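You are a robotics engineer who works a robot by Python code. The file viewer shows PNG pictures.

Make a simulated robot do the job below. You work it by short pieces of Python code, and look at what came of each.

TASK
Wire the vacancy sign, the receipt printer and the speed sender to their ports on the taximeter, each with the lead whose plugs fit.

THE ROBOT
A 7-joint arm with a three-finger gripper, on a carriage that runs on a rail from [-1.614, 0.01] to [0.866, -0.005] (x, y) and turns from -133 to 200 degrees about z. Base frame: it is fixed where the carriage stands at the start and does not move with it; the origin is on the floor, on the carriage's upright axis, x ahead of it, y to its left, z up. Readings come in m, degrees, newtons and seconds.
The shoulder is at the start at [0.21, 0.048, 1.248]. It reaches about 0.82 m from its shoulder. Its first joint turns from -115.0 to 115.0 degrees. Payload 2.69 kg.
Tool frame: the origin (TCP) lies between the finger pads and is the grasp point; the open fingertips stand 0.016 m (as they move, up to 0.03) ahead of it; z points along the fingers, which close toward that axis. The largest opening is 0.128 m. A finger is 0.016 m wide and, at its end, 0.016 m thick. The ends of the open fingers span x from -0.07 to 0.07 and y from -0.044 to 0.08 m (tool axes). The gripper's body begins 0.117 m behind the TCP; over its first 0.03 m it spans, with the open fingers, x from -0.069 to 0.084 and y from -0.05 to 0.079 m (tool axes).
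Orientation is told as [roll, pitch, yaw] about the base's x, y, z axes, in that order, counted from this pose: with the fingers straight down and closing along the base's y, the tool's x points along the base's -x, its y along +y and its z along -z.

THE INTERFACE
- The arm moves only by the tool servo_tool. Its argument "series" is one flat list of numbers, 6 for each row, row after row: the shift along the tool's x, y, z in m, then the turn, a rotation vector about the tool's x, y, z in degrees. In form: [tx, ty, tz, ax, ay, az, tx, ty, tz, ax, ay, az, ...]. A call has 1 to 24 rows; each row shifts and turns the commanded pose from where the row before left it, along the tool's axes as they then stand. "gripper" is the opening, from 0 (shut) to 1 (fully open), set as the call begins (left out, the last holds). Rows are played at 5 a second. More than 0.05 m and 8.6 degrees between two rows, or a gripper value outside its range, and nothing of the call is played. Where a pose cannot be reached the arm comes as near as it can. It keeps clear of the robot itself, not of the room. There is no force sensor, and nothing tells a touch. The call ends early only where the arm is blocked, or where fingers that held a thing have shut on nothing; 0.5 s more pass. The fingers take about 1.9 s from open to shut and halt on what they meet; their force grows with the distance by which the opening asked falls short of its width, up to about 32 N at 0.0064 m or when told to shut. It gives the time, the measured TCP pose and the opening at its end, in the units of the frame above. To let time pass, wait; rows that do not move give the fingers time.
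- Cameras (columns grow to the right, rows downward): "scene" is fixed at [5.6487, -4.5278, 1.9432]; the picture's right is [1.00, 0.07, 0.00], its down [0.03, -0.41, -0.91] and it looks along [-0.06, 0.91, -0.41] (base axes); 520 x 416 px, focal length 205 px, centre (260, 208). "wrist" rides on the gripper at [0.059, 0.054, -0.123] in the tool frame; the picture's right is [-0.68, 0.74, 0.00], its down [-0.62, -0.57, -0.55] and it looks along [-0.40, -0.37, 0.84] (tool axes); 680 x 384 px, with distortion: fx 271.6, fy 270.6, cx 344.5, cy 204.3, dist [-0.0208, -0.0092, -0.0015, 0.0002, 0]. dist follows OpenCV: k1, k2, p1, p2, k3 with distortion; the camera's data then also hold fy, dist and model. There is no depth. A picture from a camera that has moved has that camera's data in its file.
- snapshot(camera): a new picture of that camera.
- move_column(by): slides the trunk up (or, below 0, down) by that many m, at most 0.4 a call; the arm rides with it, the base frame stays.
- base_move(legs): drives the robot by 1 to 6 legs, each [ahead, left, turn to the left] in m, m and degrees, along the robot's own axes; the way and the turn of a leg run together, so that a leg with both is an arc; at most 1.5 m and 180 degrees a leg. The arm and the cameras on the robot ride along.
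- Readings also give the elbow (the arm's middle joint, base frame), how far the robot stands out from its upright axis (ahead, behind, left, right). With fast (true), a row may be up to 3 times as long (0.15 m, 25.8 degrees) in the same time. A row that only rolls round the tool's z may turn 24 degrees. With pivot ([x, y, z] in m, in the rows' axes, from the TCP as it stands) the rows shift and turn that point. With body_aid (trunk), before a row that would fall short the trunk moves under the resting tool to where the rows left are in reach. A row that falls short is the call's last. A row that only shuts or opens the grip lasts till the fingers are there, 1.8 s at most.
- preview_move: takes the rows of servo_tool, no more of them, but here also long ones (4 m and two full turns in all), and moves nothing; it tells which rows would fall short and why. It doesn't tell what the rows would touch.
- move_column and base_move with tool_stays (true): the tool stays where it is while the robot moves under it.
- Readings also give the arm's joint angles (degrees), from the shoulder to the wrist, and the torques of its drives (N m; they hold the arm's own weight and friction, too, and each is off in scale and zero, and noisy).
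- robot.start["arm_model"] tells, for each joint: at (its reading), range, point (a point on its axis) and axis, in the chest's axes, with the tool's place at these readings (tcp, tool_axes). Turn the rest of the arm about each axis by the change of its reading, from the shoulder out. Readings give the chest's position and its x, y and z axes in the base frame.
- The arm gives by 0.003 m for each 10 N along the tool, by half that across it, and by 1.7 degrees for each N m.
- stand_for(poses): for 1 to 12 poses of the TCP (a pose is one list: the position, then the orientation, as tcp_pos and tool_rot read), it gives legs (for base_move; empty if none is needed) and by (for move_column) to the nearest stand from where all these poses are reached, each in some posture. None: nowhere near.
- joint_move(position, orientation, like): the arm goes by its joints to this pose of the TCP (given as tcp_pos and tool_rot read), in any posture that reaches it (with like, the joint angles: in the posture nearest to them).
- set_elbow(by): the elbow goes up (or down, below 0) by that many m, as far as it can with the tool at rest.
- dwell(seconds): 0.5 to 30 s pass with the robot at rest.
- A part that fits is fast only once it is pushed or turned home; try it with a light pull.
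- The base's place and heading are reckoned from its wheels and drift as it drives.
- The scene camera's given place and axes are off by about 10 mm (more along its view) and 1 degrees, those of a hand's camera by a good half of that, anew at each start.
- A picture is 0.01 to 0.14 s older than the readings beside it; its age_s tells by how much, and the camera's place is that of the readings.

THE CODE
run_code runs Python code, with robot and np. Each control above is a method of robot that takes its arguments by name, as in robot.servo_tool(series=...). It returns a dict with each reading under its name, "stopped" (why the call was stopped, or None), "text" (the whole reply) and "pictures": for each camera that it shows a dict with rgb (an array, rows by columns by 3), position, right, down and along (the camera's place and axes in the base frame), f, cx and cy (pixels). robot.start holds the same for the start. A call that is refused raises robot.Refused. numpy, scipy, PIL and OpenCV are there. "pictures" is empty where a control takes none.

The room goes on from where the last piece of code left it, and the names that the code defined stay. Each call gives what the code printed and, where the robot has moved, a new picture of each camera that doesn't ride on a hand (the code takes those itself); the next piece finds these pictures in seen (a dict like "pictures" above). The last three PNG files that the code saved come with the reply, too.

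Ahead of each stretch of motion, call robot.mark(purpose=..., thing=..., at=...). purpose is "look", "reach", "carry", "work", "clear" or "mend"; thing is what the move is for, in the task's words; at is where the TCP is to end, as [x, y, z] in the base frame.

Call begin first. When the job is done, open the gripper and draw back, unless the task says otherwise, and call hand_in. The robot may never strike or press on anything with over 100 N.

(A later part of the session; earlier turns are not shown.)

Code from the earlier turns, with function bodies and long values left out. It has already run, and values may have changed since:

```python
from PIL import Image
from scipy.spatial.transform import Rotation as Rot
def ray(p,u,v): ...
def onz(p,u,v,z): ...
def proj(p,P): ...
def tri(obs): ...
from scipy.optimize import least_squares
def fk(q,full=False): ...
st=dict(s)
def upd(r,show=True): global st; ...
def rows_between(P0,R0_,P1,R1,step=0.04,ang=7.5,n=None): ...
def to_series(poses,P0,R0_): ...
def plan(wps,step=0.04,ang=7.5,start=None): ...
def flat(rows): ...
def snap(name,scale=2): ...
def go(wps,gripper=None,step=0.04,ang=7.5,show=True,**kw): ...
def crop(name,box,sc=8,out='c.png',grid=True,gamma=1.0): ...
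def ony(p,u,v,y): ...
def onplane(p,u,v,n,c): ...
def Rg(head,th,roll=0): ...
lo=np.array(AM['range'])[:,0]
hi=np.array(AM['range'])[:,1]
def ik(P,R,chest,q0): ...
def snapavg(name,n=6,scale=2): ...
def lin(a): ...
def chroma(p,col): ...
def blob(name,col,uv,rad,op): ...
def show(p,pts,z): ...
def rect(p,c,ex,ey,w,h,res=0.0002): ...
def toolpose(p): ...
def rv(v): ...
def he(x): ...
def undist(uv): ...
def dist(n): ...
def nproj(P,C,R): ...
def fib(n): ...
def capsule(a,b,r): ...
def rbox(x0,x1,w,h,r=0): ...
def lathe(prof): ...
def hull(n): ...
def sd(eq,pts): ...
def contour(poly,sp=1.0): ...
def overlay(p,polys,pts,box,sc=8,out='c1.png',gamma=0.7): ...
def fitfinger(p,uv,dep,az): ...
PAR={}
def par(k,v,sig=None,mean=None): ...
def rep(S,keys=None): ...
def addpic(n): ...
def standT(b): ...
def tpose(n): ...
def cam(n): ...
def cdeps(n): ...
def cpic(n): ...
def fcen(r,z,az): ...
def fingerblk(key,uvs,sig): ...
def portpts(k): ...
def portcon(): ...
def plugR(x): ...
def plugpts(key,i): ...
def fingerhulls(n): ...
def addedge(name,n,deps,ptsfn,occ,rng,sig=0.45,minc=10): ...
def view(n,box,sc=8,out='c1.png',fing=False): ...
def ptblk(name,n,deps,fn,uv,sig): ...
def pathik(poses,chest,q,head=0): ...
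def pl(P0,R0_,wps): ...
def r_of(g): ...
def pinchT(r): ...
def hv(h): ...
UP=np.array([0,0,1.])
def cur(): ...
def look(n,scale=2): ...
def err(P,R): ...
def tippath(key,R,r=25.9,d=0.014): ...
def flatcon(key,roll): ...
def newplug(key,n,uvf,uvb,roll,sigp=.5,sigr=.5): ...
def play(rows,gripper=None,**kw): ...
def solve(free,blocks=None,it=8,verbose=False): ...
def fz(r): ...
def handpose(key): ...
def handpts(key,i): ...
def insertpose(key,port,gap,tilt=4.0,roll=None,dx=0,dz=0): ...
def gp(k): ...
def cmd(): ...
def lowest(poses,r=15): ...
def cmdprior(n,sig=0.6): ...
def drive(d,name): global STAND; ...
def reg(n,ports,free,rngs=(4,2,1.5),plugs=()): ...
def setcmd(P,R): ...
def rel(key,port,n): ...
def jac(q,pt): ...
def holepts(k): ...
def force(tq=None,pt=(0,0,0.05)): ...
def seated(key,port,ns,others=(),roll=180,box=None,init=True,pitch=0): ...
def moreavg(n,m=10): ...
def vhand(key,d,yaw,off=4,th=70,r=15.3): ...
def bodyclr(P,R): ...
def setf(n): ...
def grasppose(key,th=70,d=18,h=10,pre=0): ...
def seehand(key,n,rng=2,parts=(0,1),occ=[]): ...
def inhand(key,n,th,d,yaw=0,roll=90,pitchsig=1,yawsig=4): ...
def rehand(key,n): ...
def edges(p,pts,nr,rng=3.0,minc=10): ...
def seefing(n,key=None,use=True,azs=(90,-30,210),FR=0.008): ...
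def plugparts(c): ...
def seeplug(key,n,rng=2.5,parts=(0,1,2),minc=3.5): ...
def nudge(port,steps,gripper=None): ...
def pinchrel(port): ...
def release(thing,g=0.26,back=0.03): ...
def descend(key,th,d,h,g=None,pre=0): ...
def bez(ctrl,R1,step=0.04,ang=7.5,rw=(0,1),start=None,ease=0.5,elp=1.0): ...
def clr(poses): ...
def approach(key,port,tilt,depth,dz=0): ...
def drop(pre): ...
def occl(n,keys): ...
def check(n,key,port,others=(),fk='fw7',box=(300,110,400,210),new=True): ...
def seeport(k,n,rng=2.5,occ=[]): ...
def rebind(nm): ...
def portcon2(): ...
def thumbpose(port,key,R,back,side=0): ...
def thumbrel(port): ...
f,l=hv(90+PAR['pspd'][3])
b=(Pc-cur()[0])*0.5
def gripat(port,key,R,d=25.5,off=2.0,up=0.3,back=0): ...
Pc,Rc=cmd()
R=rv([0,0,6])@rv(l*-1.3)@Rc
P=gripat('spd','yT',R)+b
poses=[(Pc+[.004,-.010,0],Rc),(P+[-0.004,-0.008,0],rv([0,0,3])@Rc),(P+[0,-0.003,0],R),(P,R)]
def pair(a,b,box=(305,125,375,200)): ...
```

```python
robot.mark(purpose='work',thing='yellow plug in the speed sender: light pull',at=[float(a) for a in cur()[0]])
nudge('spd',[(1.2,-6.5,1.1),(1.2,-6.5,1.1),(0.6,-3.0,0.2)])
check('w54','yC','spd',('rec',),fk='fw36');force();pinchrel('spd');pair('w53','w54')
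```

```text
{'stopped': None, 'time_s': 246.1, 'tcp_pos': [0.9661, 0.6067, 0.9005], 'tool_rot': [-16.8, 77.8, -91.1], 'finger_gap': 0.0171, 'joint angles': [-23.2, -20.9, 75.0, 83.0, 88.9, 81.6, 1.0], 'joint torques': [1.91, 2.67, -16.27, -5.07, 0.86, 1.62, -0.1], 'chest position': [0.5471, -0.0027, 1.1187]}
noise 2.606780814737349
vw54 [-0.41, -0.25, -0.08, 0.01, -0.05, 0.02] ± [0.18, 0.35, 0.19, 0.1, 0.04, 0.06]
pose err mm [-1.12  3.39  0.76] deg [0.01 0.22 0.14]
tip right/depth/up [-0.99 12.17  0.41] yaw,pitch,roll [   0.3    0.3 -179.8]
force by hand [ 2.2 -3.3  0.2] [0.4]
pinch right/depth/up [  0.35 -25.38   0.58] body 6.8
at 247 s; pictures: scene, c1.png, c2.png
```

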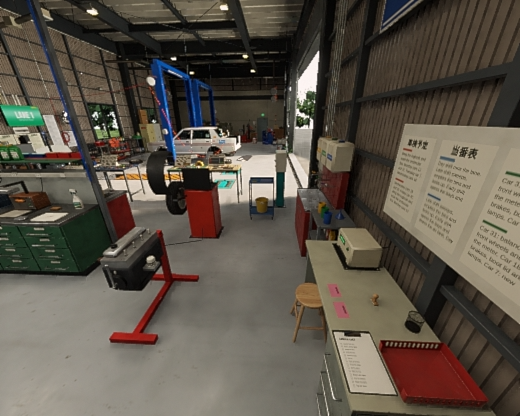

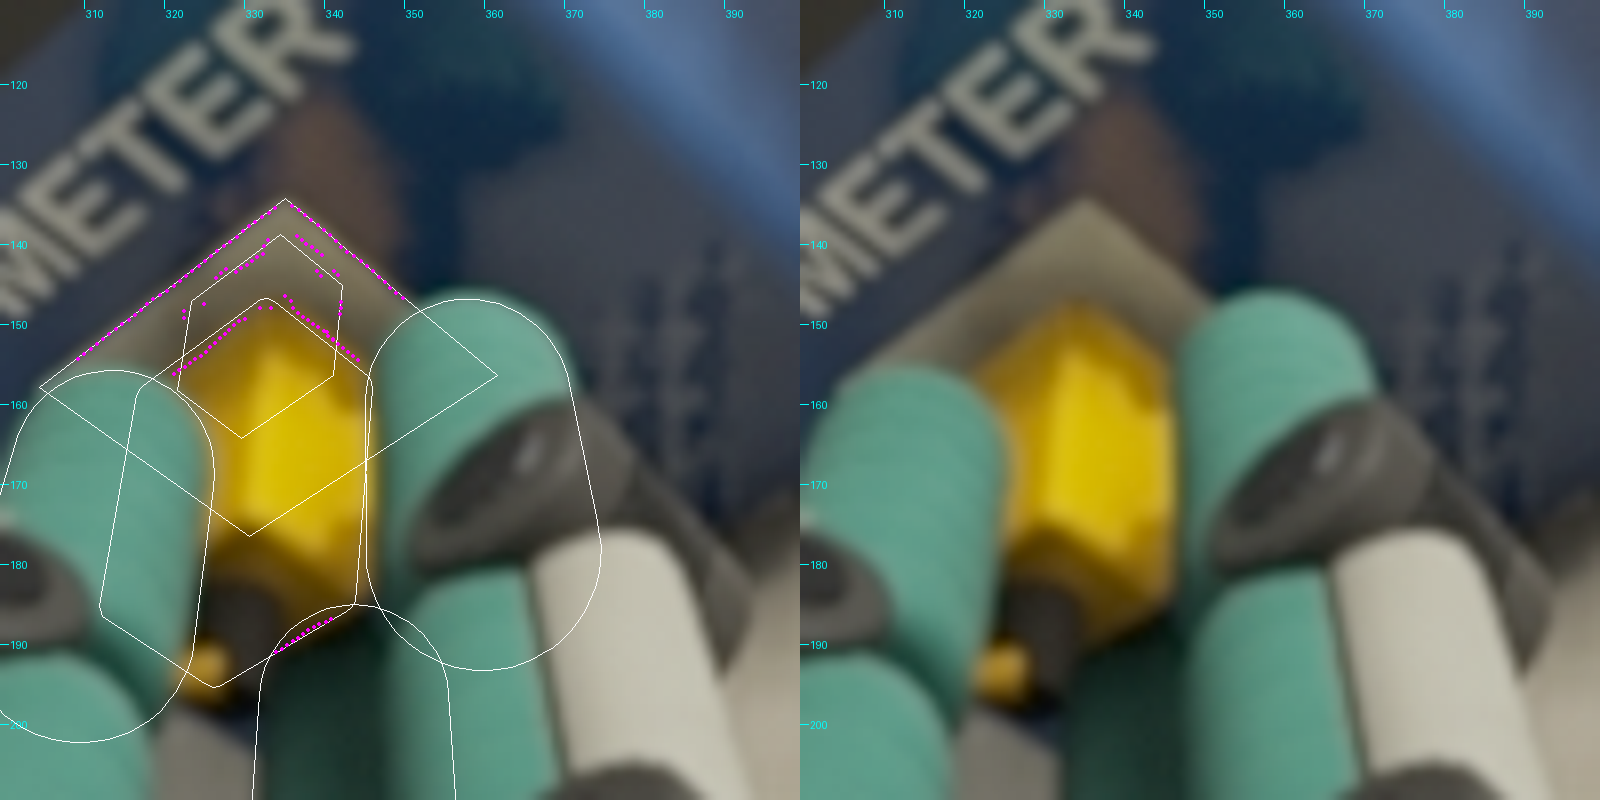

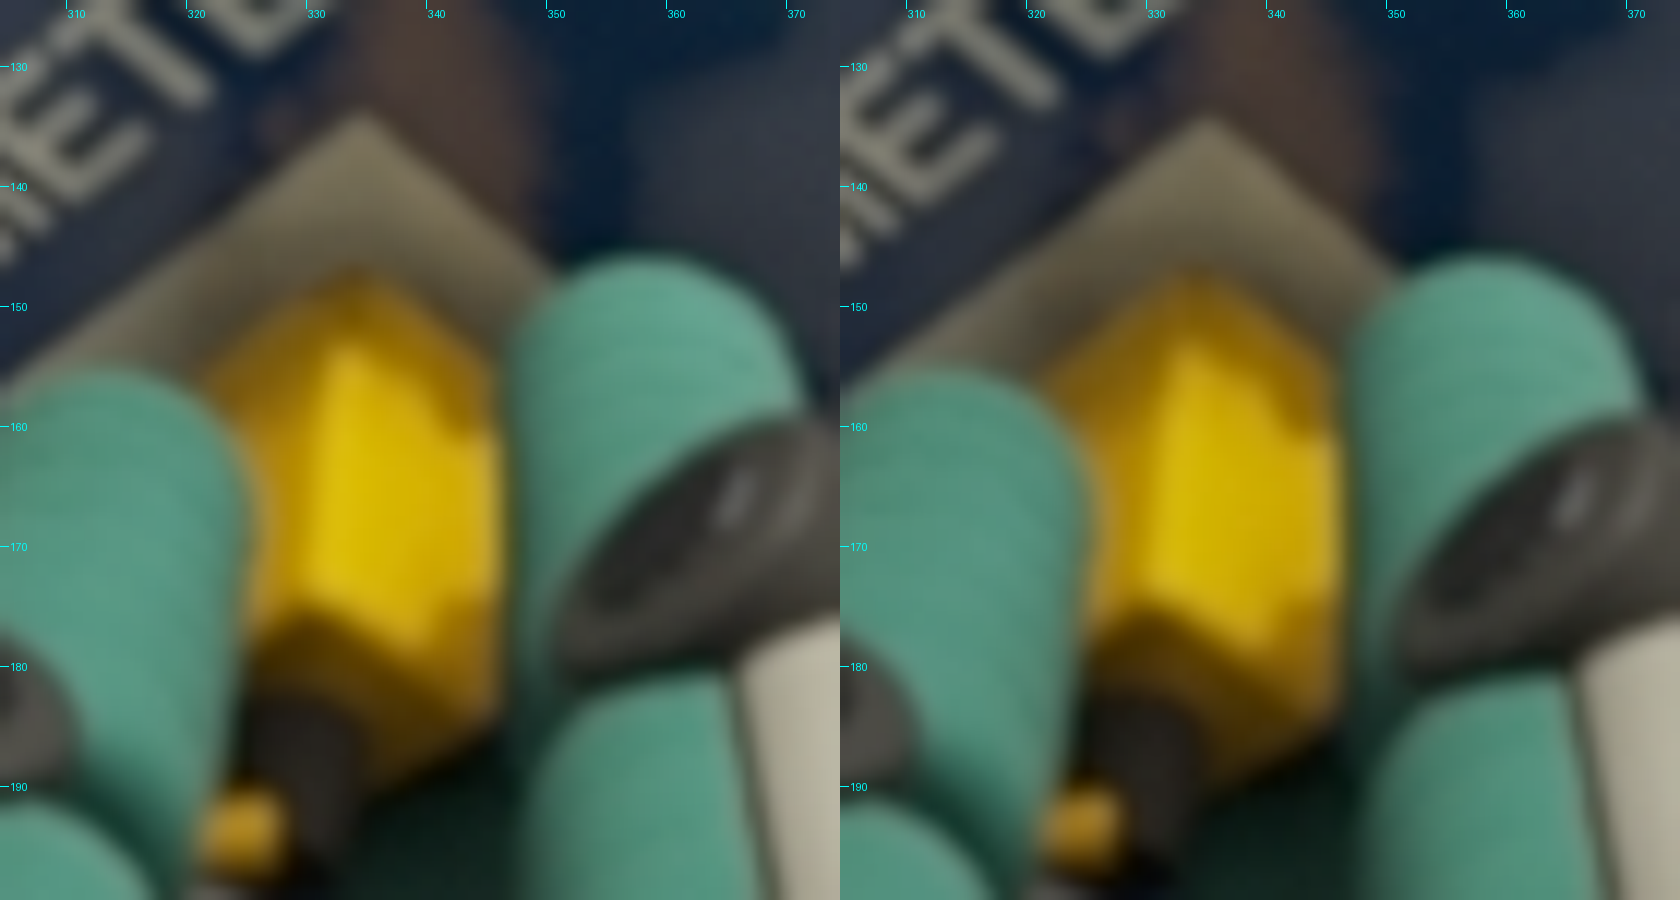

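```python
release('yellow plug in the speed sender',g=0.22)
P0,Ra=cmd();R=Rg(176,60);P=np.array([0.86,0.39,0.99])
rows,poses=bez([P0-Ra[:,2]*0.07+[0,0,0.04],P+[0.07,0.03,0.01],P],R,rw=(0.05,1),ang=8.5,step=0.049,ease=0.3,elp=.7)
print(len(rows),clr(poses));t=robot.preview_move(series=flat(rows))['text'];print(t)
if 'every row' in t:
    robot.mark(purpose='reach',thing='red lead, first plug',at=[0.33,0.38,0.88])
    play(rows);look('w55');setf('w55');err(*cmd())
```

```text
{'stopped': None, 'time_s': 248.7, 'tcp_pos': [0.9772, 0.5745, 0.9068], 'tool_rot': [-16.5, 78.0, -90.8], 'finger_gap': 0.0282, 'joint angles': [-19.7, -21.5, 72.7, 87.7, 86.1, 84.0, -2.1], 'joint torques': [-1.3, 0.93, -16.29, -4.96, 0.64, 1.88, -0.08], 'chest position': [0.5473, -0.0031, 1.1187]}
20 [21, 30, 38, 46, 55, 63, 72, 81, 90, 98, 106, 114, 122, 128, 135, 140, 145, 149, 152, 155]
every row is in reach
{'stopped': None, 'time_s': 253.2, 'tcp_pos': [0.8607, 0.3908, 0.9908], 'tool_rot': [60.4, -0.3, 85.9], 'finger_gap': 0.0282, 'joint angles': [-7.0, -39.3, 64.2, 55.3, -3.9, 130.8, -94.0], 'joint torques': [-1.28, 0.85, -15.73, -5.89, 1.26, 1.74, -0.1], 'chest position': [0.5473, -0.0031, 1.1187]}
noise 1.6586691532063063
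pose err mm [0.21 0.15 0.65] deg [ 0.27  0.35 -0.06]
at 253 s; pictures: scene, w55.png
```

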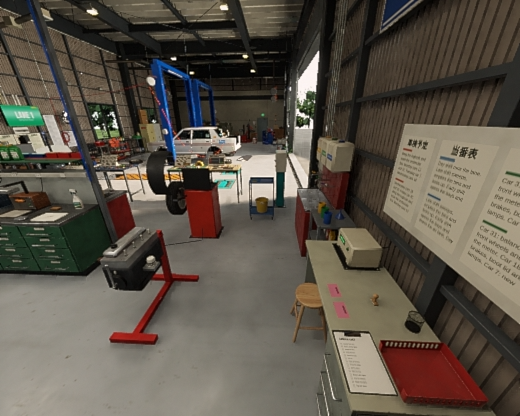

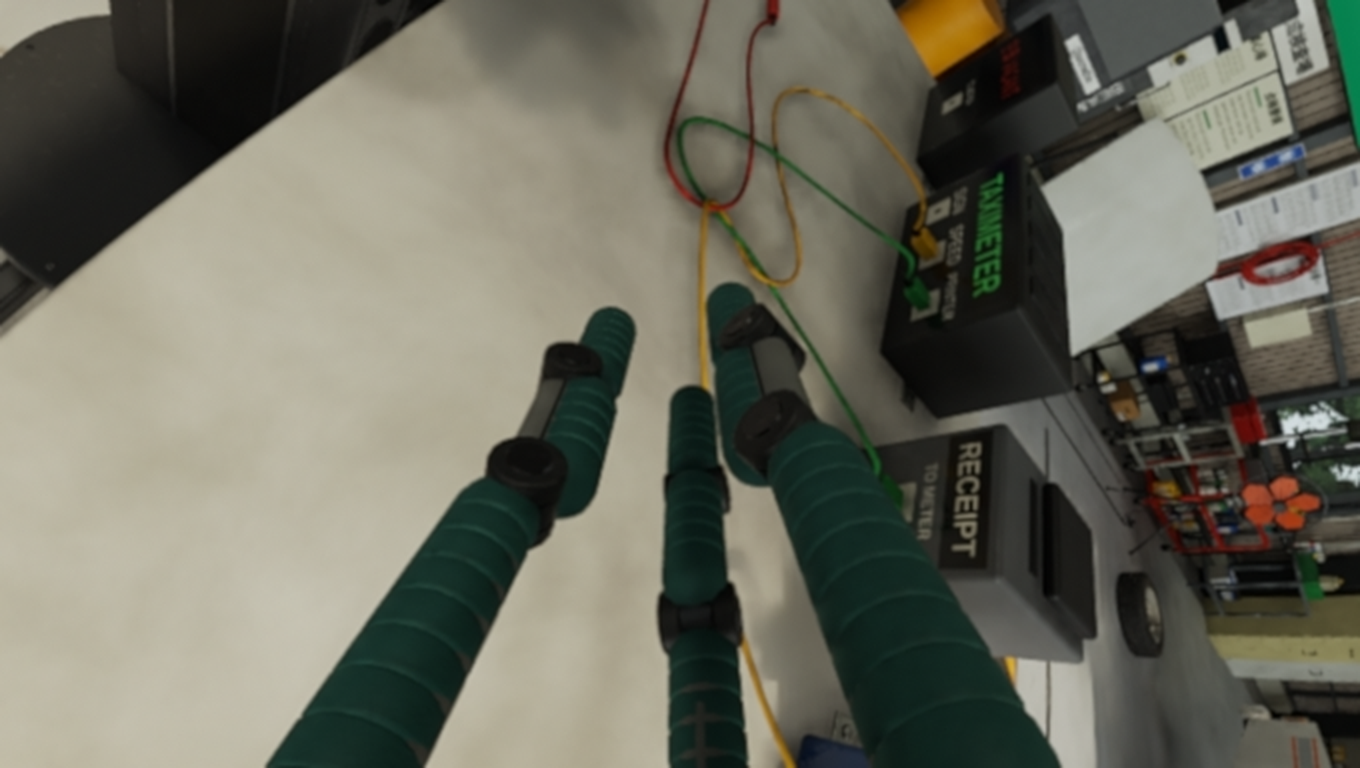

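```python
import inspect
c=cpic('w55')
for nm,(u,v) in dict(r1=(386,5),hook=(355,103.5),bulge=(397,44),wrap=(390,142)).items():
    print(nm,np.round(onz(c,u,v,.853)*1000,1))
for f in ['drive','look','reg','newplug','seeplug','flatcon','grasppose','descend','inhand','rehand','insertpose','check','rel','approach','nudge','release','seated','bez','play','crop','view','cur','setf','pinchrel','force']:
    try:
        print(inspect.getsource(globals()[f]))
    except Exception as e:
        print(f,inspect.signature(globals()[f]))
```

```text
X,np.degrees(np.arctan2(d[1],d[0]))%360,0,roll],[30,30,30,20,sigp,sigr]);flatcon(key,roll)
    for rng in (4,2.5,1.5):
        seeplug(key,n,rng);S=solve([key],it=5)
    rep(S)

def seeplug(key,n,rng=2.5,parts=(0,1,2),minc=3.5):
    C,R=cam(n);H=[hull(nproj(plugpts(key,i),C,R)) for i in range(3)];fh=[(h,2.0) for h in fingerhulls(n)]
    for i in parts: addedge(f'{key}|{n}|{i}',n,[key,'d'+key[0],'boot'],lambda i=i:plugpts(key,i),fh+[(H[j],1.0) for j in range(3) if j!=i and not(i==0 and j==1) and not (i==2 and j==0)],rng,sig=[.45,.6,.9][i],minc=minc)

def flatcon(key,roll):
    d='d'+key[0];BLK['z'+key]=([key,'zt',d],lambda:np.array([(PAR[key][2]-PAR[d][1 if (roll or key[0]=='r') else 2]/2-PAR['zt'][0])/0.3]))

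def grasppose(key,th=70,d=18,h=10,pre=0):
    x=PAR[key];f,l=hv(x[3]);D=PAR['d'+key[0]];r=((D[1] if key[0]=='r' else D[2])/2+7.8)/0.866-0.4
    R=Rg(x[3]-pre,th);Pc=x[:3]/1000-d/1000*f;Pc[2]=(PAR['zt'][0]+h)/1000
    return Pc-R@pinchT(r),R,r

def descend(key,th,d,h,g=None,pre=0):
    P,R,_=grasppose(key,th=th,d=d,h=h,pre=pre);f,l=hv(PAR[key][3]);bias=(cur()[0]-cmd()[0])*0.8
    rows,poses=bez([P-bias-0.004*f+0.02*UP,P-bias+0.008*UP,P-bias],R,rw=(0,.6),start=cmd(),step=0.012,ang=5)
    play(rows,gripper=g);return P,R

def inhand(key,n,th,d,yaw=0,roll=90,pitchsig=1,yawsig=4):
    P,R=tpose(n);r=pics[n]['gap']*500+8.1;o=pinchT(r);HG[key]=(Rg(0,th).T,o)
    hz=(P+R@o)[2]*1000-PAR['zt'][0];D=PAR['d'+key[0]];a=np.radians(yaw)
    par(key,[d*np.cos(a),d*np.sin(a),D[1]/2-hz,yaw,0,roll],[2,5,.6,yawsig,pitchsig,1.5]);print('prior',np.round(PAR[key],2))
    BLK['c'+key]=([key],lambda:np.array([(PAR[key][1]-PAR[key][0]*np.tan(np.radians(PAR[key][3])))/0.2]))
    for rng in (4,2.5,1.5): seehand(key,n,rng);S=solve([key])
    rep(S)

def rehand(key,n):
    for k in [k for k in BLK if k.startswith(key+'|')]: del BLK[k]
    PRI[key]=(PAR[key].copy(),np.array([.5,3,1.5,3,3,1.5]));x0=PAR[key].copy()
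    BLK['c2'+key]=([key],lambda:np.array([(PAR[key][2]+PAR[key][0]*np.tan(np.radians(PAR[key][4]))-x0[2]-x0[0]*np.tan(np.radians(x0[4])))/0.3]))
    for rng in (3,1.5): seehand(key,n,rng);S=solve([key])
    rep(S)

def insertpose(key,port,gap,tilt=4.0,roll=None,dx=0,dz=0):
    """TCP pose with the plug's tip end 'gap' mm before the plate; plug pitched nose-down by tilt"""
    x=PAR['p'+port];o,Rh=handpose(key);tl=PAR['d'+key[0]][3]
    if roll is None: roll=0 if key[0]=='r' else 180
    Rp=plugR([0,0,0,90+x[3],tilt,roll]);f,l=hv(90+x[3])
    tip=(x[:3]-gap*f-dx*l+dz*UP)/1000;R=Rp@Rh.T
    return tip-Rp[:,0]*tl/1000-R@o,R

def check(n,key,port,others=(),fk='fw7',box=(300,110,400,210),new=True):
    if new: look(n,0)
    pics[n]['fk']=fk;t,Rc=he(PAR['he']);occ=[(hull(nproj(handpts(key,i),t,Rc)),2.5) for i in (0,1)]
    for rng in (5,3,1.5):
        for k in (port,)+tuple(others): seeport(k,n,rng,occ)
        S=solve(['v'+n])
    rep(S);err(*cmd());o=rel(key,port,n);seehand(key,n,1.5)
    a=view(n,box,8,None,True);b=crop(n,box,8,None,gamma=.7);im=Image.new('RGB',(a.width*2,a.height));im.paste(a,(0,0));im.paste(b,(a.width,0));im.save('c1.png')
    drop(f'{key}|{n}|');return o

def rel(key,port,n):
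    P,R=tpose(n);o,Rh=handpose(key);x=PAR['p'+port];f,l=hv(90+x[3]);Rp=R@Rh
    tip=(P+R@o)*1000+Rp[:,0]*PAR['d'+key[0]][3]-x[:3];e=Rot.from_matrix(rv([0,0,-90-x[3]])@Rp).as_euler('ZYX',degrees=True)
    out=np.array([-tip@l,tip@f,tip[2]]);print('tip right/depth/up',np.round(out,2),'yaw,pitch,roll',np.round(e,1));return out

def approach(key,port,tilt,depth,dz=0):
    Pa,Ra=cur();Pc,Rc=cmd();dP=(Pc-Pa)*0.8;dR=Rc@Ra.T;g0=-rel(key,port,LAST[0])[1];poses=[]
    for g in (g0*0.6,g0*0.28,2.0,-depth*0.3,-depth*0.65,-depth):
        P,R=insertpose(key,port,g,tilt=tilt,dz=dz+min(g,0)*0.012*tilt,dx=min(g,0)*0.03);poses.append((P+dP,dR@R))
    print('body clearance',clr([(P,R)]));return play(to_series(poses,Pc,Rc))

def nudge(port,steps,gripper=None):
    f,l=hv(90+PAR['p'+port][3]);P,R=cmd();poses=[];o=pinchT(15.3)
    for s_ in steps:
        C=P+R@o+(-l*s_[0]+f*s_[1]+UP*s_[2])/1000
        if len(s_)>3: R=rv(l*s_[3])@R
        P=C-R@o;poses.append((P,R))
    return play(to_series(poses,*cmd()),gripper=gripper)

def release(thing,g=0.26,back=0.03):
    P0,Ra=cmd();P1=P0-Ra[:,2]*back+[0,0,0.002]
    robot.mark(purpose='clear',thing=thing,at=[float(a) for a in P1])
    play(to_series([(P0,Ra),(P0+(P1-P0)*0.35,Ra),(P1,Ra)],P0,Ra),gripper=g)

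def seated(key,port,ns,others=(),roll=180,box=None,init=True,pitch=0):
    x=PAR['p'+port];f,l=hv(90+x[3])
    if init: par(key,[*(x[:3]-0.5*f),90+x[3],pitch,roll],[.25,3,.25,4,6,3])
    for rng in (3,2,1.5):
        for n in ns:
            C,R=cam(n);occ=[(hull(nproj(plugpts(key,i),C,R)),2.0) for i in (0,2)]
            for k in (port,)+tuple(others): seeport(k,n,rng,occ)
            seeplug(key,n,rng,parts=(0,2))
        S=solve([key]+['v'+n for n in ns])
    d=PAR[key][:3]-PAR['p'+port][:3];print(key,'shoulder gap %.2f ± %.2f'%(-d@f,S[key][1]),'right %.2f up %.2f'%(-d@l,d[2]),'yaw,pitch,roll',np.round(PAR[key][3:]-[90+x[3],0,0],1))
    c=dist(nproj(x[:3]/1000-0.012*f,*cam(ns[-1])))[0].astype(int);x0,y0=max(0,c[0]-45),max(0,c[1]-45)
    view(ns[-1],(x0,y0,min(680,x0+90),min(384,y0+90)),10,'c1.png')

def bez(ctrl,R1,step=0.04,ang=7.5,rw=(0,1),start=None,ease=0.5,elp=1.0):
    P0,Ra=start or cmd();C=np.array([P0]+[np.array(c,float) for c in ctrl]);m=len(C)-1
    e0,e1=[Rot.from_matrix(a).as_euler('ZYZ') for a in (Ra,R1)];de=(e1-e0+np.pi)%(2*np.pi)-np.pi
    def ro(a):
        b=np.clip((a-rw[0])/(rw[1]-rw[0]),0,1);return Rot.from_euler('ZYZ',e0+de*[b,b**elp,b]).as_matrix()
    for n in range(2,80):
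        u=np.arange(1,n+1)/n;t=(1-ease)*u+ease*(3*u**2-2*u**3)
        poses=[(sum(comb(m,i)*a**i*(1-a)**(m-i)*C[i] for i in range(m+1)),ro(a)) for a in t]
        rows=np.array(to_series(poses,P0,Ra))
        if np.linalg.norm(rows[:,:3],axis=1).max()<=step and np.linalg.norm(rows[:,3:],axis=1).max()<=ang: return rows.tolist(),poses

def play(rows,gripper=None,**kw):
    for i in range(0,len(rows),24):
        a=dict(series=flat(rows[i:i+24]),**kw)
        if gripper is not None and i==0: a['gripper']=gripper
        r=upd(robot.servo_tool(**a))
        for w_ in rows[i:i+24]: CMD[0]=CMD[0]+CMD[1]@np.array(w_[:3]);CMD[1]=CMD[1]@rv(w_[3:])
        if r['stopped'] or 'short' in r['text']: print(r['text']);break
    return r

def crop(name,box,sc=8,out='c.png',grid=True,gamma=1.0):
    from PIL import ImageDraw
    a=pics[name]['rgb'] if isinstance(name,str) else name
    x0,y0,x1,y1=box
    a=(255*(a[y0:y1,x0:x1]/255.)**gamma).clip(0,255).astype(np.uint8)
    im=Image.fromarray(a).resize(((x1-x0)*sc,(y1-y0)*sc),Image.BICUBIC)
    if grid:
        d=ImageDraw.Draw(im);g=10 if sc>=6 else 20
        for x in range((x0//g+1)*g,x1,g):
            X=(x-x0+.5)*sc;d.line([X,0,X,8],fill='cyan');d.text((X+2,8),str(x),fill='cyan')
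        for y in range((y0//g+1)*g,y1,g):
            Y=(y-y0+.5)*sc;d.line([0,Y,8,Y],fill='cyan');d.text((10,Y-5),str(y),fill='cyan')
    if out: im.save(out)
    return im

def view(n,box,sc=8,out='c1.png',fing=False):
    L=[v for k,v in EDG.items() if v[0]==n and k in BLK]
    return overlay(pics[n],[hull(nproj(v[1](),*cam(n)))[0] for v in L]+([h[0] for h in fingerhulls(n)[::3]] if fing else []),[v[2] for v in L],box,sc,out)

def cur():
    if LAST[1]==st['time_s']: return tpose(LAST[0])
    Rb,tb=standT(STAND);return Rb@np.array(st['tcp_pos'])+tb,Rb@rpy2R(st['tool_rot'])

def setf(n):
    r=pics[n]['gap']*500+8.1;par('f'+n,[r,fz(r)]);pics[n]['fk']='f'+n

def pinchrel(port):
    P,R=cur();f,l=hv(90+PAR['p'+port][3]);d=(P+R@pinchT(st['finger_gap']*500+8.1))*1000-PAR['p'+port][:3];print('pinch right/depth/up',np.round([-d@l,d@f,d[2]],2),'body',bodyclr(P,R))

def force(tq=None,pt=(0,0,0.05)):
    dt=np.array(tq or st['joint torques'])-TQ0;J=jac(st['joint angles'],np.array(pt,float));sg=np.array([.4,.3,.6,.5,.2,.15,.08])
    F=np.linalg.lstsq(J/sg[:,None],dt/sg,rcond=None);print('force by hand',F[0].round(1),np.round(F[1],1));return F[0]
at 253 s; pictures: none, as the robot has not moved
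```

```python
c=cpic('w55')
for nm,(u,v) in dict(r1=(386,5),hook=(355,103.5),bulge=(397,44),wrap=(390,142)).items():
    print(nm,np.round(onz(c,u,v,.853)*1000,1))
print({k:np.round(v,2) for k,v in PAR.items() if k[0] in 'rb' or k in('dr','zt')})
crop('w55',(200,0,540,192),4,'c1.png')
Image.fromarray(seen['scene']['rgb']).resize((1040,832),Image.BICUBIC).save('c2.png')
```

```text
r1 [321.5 397.2 853. ]
hook [609.6 432.6 853. ]
bulge [384.8 455.7 853. ]
wrap [610.3 517.4 853. ]
{'b0': array([0., 0., 0., 0.]), 'dr': array([28.81, 13.05, 11.5 ,  7.62,  4.46,  5.5 , 10.03]), 'r1': array([ 2.4839e+02,  3.7245e+02,  8.5631e+02,  1.7634e+02, -2.1000e-01,
        1.0000e-02]), 'r2': array([ 2.4617e+02,  3.3199e+02,  8.5643e+02,  1.7651e+02, -9.0000e-02,
       -1.6000e-01]), 'zt': array([850.2]), 'b1': array([-0.42,  0.01,  0.06,  0.  ]), 'boot': array([4.03, 2.8 , 1.16]), 'b2': array([-0.47, -0.66, -0.  ,  0.03])}
at 253 s; pictures: c1.png, c2.png
```

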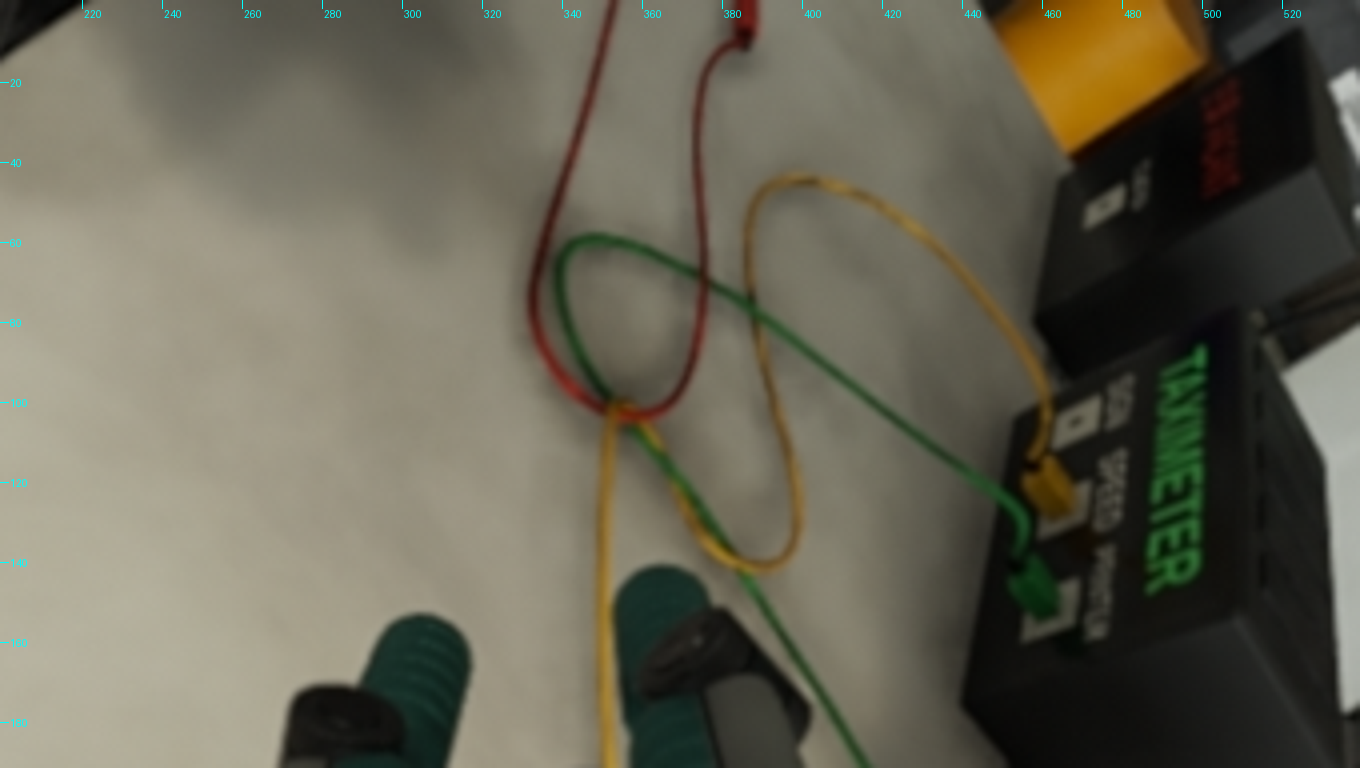

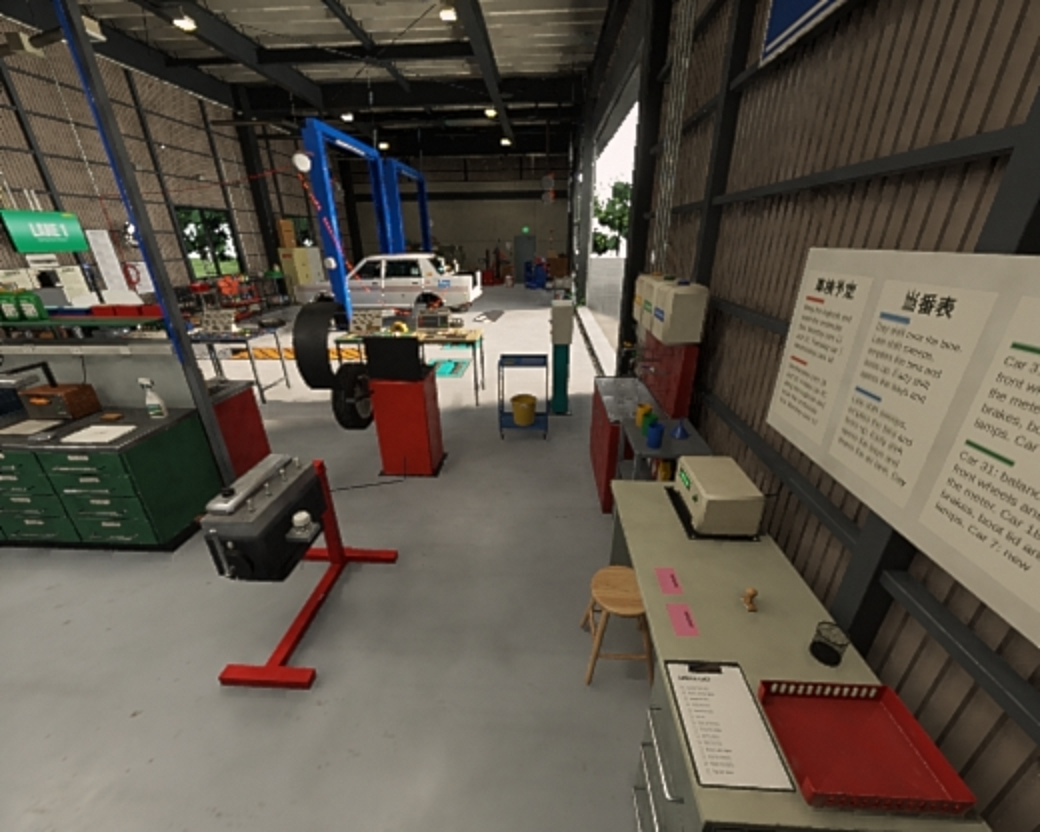

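```python
import types
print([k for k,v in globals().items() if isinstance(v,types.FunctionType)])
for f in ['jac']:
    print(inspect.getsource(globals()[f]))
print(st['text'])
print(np.round(onz(c,386,11,.856)*1000,1),np.round(onz(c,386,0,.856)*1000,1),np.round(onz(c,353,0,.853)*1000,1))
print([(j['range']) for j in robot.start['arm_model']['joints']] if 'joints' in robot.start['arm_model'] else robot.start['arm_model'])
```

```text
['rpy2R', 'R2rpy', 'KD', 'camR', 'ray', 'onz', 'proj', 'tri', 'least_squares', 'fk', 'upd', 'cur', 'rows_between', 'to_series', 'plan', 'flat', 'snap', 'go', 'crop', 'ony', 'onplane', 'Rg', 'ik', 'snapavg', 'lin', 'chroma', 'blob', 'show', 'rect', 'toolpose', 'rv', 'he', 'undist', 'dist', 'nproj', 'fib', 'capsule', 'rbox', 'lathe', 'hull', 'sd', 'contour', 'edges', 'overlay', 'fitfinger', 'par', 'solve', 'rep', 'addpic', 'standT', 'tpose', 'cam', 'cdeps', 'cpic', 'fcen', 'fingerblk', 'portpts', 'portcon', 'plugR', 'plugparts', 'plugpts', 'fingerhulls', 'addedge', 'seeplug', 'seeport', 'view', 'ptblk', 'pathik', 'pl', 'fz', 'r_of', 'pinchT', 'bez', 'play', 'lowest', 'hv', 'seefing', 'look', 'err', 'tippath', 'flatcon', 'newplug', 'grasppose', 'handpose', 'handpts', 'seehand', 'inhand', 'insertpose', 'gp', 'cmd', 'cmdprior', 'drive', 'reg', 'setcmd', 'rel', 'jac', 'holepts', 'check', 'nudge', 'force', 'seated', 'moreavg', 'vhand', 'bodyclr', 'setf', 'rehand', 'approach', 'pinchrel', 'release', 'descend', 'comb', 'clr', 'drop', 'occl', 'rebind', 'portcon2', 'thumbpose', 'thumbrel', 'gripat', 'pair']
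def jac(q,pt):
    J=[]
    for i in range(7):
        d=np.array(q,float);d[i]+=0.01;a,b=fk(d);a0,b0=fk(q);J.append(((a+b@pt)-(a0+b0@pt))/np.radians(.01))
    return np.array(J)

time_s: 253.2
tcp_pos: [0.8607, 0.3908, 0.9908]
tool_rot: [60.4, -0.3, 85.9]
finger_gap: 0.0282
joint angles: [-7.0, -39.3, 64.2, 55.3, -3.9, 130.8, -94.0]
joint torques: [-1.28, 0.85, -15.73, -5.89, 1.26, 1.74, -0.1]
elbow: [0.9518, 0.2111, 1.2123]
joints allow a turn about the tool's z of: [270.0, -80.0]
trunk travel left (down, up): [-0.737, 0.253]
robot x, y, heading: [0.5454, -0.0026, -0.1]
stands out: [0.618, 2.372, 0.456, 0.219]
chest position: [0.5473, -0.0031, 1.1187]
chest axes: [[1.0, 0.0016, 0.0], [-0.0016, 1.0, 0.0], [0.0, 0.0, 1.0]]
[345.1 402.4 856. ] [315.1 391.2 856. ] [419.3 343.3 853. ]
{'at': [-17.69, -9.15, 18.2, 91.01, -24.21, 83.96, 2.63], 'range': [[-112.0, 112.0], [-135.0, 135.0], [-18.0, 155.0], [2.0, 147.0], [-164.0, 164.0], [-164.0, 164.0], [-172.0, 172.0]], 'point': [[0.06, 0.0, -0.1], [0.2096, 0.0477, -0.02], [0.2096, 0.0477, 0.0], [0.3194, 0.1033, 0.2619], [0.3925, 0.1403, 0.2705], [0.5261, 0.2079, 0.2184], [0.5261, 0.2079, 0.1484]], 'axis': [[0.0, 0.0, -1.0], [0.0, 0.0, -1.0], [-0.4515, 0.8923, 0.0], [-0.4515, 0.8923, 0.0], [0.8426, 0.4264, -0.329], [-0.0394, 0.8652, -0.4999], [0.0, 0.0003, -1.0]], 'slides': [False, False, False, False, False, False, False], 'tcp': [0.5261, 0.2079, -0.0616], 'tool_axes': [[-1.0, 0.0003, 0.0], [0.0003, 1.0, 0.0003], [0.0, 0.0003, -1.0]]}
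at 253 s; pictures: none, as the robot has not moved
```

```python
Pa=np.array([.325,.395,.865]);Pb=np.array([.28,.335,.865]);Ps=np.array([.376,.635,.90]);Pv=np.array([.131,.637,.90]);Pv0=np.array([.131,.60,.90])
for bx in (-0.15,-0.08,0.0,0.06):
  for cz in (1.119,):
    ch=np.array([bx,0,cz]);q=np.array(st['joint angles'])
    print('bx',bx)
    for nm,P,R in [('r1',Pa,Rg(200,68)),('sign',Ps,Rg(90,68)),('r2',Pb,Rg(176,68)),('vac0',Pv0,Rg(90,68)),('vac',Pv,Rg(90,68))]:
        q,e=ik(P,R,ch,q);print('  ',nm,q,e)
```

```text
bx -0.15
   r1 [ -34.    0.   89.   16.  -42.  154. -132.] 97.7
   sign [-71.  43.  77.  60.  77.  64. -60.] 0.0
   r2 [ -25.   -1.   95.   20.  -39.  164. -130.] 26.5
   vac0 [-112.   84.  106.    2.   43.  100.  -39.] 90.0
   vac [-112.   79.  105.    2.   47.   92.  -32.] 80.5
bx -0.08
   r1 [ -37.   -1.   91.   19.  -49.  164. -139.] 63.8
   sign [-112.   85.  102.    2.   53.   71.  -23.] 0.0
   r2 [ -38.   12.   88.   43.  -27.  144. -123.] 0.0
   vac0 [ -80.   23.   59.  140.  118.  101. -131.] 0.0
   vac [ -81.   20.   58.  132.  125.   92. -123.] 0.0
bx 0.0
   r1 [ -41.   -2.   91.   26.  -47.  164. -138.] 27.6
   sign [-112.   83.  103.    2.   49.   82.  -27.] 38.3
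   r2 [ -70.   48.   80.   63.  -21.  127. -120.] 0.0
   vac0 [-107.   48.   59.  140.  119.  102. -131.] 0.0
   vac [-106.   42.   58.  133.  127.   93. -123.] 0.0
bx 0.06
   r1 [ -44.   -3.   93.   31.  -45.  164. -138.] 2.7
   sign [ -74.   28.   59.  118.  114.   78. -110.] 0.0
   r2 [ -43.    9.   69.   97.    8.   94. -110.] 0.0
   vac0 [ -76.  -21.   61.  147.  147.  118. -126.] 0.0
   vac [ -79.  -16.   59.  139.  152.  104. -121.] 0.0
at 253 s; pictures: none, as the robot has not moved
```

```python
def bestik(P,R,ch,n=14,seed=0):
    rg=np.random.default_rng(seed);mid=(lo+hi)/2;half=(hi-lo)/2;out=[]
    for i in range(n):
        q0=np.array([-60,10,65,100,rg.uniform(-30,130),100,-115])+rg.normal(0,20,7)
        def f(q):
            p_,r_=fk(q);return np.r_[(p_+ch-P)*1000,np.degrees(Rot.from_matrix(r_.T@R).as_rotvec())*3,0.5*((q-mid)/half)**4]
        o=least_squares(f,np.clip(q0,lo+1,hi-1),bounds=(lo,hi),max_nfev=60)
        if np.linalg.norm(o.fun[:6])<1: out.append((np.minimum(o.x-lo,hi-o.x).min(),np.round(o.x)))
    return max(out,key=lambda a:a[0]) if out else None
for bx in (-0.03,0.03,0.09):
    ch=np.array([bx,0,1.119]);print('bx',bx)
    for nm,P,R in [('r1',Pa,Rg(200,68)),('sign',Ps,Rg(90,68)),('r2',Pb,Rg(176,68)),('vac0',Pv0,Rg(90,68)),('vac',Pv,Rg(90,68))]:
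        print('  ',nm,bestik(P,R,ch,5))
```

```text
bx -0.03
   r1 None
   sign (np.float64(43.83799955380999), array([-64.,  24.,  62., 103., 105.,  69., -96.]))
   r2 (np.float64(47.84108266205298), array([ -24.,  -11.,   78.,   69.,   -3.,  116., -109.]))
   vac0 (np.float64(9.134191069823629), array([ -44.,  -48.,   59.,  138.,  151.,  102., -121.]))
   vac (np.float64(12.076748654693631), array([ -91.,   26.,   58.,  135.,  127.,   96., -125.]))
bx 0.03
   r1 None
   sign (np.float64(32.92909908696835), array([ -70.,   26.,   60.,  114.,  111.,   75., -106.]))
   r2 (np.float64(58.75392831420676), array([ -24.,  -16.,   72.,   88.,    9.,  100., -107.]))
   vac0 (np.float64(5.796908026442765), array([ -56.,  -47.,   59.,  141.,  158.,  107., -120.]))
   vac (np.float64(7.30320784653577), array([ -86.,    4.,   59.,  140.,  140.,  105., -125.]))
bx 0.09
   r1 (np.float64(23.283038558961238), array([ -43.,   -8.,   86.,   46.,  -24.,  141., -121.]))
   sign (np.float64(24.628772530043406), array([ -78.,   29.,   59.,  122.,  116.,   81., -114.]))
   r2 (np.float64(47.2457933529208), array([ -17.,  -32.,   69.,  100.,   23.,   90., -107.]))
   vac0 (np.float64(1.6971696160925092), array([ -75.,  -32.,   60.,  145.,  159.,  113., -120.]))
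   vac (np.float64(6.942945380460571), array([ -90.,   -5.,   59.,  140.,  151.,  105., -122.]))
at 253 s; pictures: none, as the robot has not moved
```

```python
robot.mark(purpose='reach',thing='red lead, first plug',at=[0.325,0.395,0.867])
drive(-0.38,'b3');look('w56',2);setf('w56');print(st['text'])
```

```text
{'stopped': None, 'time_s': 256.0, 'tcp_pos': [0.4787, 0.3928, 0.9919], 'tool_rot': [60.0, -0.2, 85.7], 'finger_gap': 0.0282, 'joint angles': [-6.9, -39.4, 64.0, 55.3, -3.8, 130.4, -93.6], 'joint torques': [-0.68, 0.76, -16.67, -5.58, 1.39, 1.56, -0.07], 'chest position': [0.1629, -0.0024, 1.1194]}
[0.1612, -0.0003, -0.5] [[1.0, -0.0048, 0.0003], [0.0048, 1.0, 0.0], [-0.0003, 0.0, 1.0]]
noise 4.030426254623351
time_s: 256.0
tcp_pos: [0.4787, 0.3928, 0.9919]
tool_rot: [60.0, -0.2, 85.7]
finger_gap: 0.0282
joint angles: [-6.9, -39.4, 64.0, 55.3, -3.8, 130.4, -93.6]
joint torques: [-0.68, 0.76, -16.67, -5.58, 1.39, 1.56, -0.07]
elbow: [0.567, 0.212, 1.2114]
trunk travel left (down, up): [-0.737, 0.253]
robot x, y, heading: [0.1612, -0.0003, -0.5]
stands out: [0.914, 1.987, 0.456, 0.218]
chest position: [0.1629, -0.0024, 1.1194]
chest axes: [[1.0, -0.0048, 0.0003], [0.0048, 1.0, 0.0], [-0.0003, 0.0, 1.0]]
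at 256 s; pictures: scene, w56.png
```

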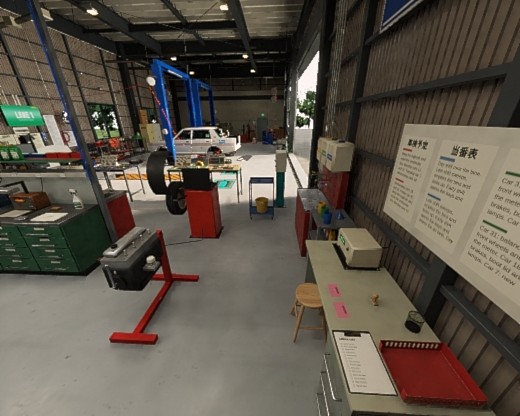

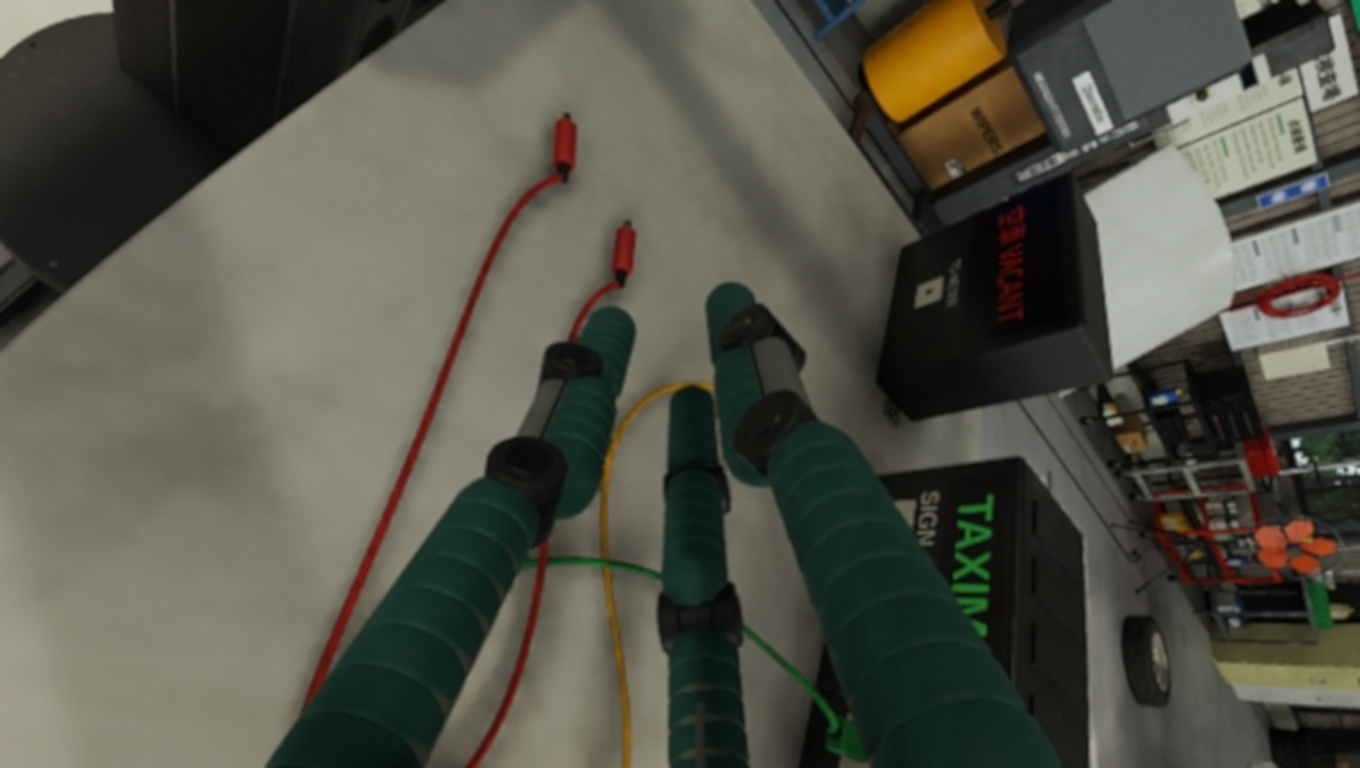

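```python
S=reg('w56',['vac'],['b3','vw56'],(5,3,1.5));rep(S);err(*cmd())
a=view('w56',(435,115,495,175),10,None);b=crop('w56',(260,45,340,150),8,None)
im=Image.new('RGB',(a.width+b.width,b.height));im.paste(a,(0,0));im.paste(b,(a.width,0));im.save('c1.png')
```

```text
b3 [2.68, -1.8, 0.0, 0.04] ± [2.32, 1.51, 0.2, 0.14]
vw56 [0.03, -0.04, 0.03, -0.01, 0.0, 0.01] ± [0.6, 0.59, 0.56, 0.1, 0.09, 0.1]
pose err mm [3.01 1.1  0.69] deg [ 0.14 -0.06 -0.37]
at 256 s; pictures: c1.png
```

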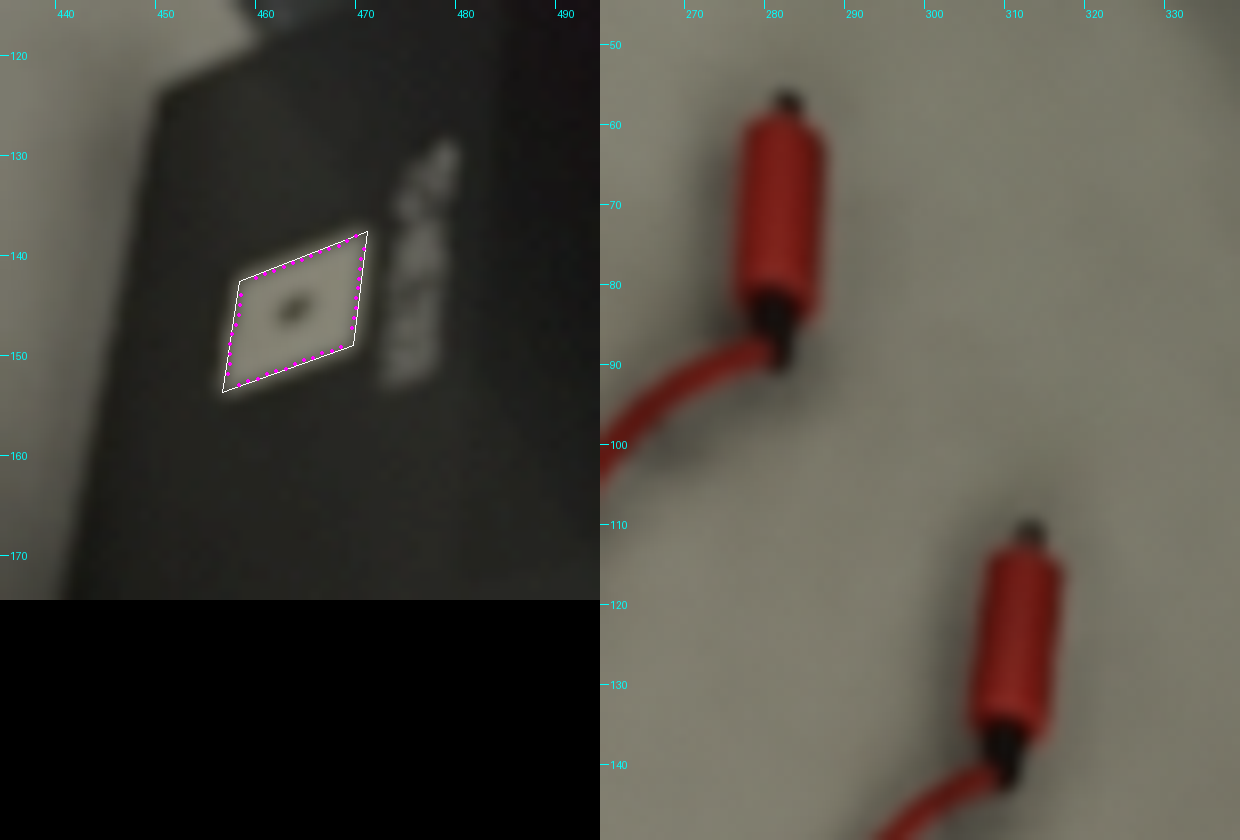

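```python
newplug('r3','w56',(313,110),(309.8,142),0);newplug('r4','w56',(282.8,56.5),(281,90),0)
view('w56',(260,45,340,150),8,'c1.png')
print(PAR['r2'])
c=cpic('w56')
for u,v in [(305,143),(297,149),(287,168),(271,275),(262,330),(238,380),(342,193),(320,200),(303,240)]: print(np.round(onz(c,u,v,.853)*1000))
```

```text
len 45.76677310974608
r3 [315.57, 388.58, 856.76, 200.0, -0.03, -0.01] ± [0.36, 0.17, 0.3, 0.55, 0.47, 0.5]
len 47.64858117113319
r4 [285.43, 324.66, 856.81, 206.12, -0.04, 0.02] ± [0.39, 0.15, 0.3, 0.48, 0.45, 0.5]
[ 2.46172237e+02  3.31985362e+02  8.56434008e+02  1.76510088e+02
 -8.80392612e-02 -1.55127207e-01]
[354. 398. 853.]
[369. 394. 853.]
[398. 395. 853.]
[507. 434. 853.]
[554. 450. 853.]
[595. 449. 853.]
[376. 472. 853.]
[404. 448. 853.]
[458. 450. 853.]
at 256 s; pictures: c1.png
```

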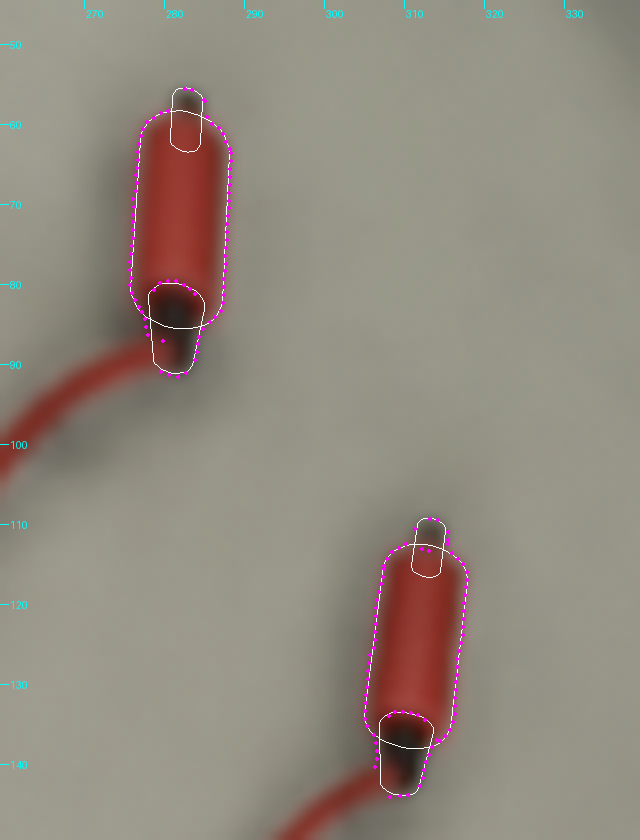

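```python
setcmd(*cur())
P,R,r=grasppose('r3',th=67,d=21,h=9);f,l=hv(PAR['r3'][3]);Ppre=P-0.02*f+0.028*UP;P0,_=cmd()
rows,poses=bez([(P0+Ppre)/2+[0,0.01,0.01],Ppre],R,step=0.03,ang=6)
print(r,len(rows),clr(poses),lowest(poses,21));pv=robot.preview_move(series=flat(rows));print(pv['text'])
```

```text
16.139498283015104 6 [146, 130, 110, 88, 68, 54] [(103, 146), (90, 130), (73, 110), (55, 88), (38, 68), (26, 54)]
every row is in reach
at 256 s; pictures: scene
```

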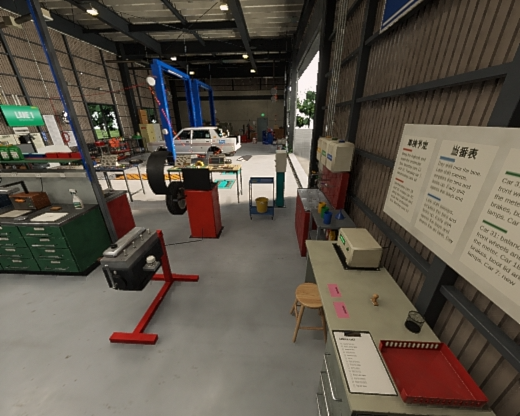

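```python
robot.mark(purpose='reach',thing='red lead, first plug',at=[float(a) for a in P])
play(rows,gripper=0.2);look('w57',2);setf('w57');cmdprior('w57')
for rng in (4,2,1.5):
    for k in ('r3','r4'): seeplug(k,'w57',rng)
    S=solve(['vw57','vw56','r3','r4','b3'])
rep(S);err(*cmd());print(st['joint angles'],st['finger_gap'])
view('w57',(200,40,400,200),5,'c1.png',True)
```

```text
{'stopped': None, 'time_s': 257.7, 'tcp_pos': [0.3685, 0.4104, 0.9046], 'tool_rot': [67.3, -0.3, 110.0], 'finger_gap': 0.0251, 'joint angles': [-27.3, -32.8, 81.5, 46.2, -15.5, 140.2, -112.0], 'joint torques': [-0.63, 0.71, -16.19, -5.33, 1.02, 1.68, -0.11], 'chest position': [0.1629, -0.0023, 1.1194]}
noise 0.6501608999459799
vw57 [0.58, 0.05, 0.15, -0.04, -0.07, -0.01] ± [0.38, 0.36, 0.33, 0.09, 0.09, 0.08]
vw56 [0.8, 0.44, -0.67, 0.06, -0.08, -0.0] ± [0.48, 0.42, 0.47, 0.09, 0.08, 0.08]
r3 [314.92, 389.96, 856.7, 200.07, 0.1, -0.0] ± [1.2, 1.12, 0.29, 0.5, 0.45, 0.5]
r4 [285.13, 326.18, 856.94, 206.5, -0.18, 0.03] ± [1.24, 1.13, 0.27, 0.27, 0.33, 0.5]
b3 [0.36, -1.01, -0.05, 0.08] ± [1.65, 1.1, 0.19, 0.12]
pose err mm [-1.38 -0.5   0.1 ] deg [0.16 0.23 0.02]
[-27.3, -32.8, 81.5, 46.2, -15.5, 140.2, -112.0] 0.0251
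at 258 s; pictures: scene, w57.png, c1.png
```

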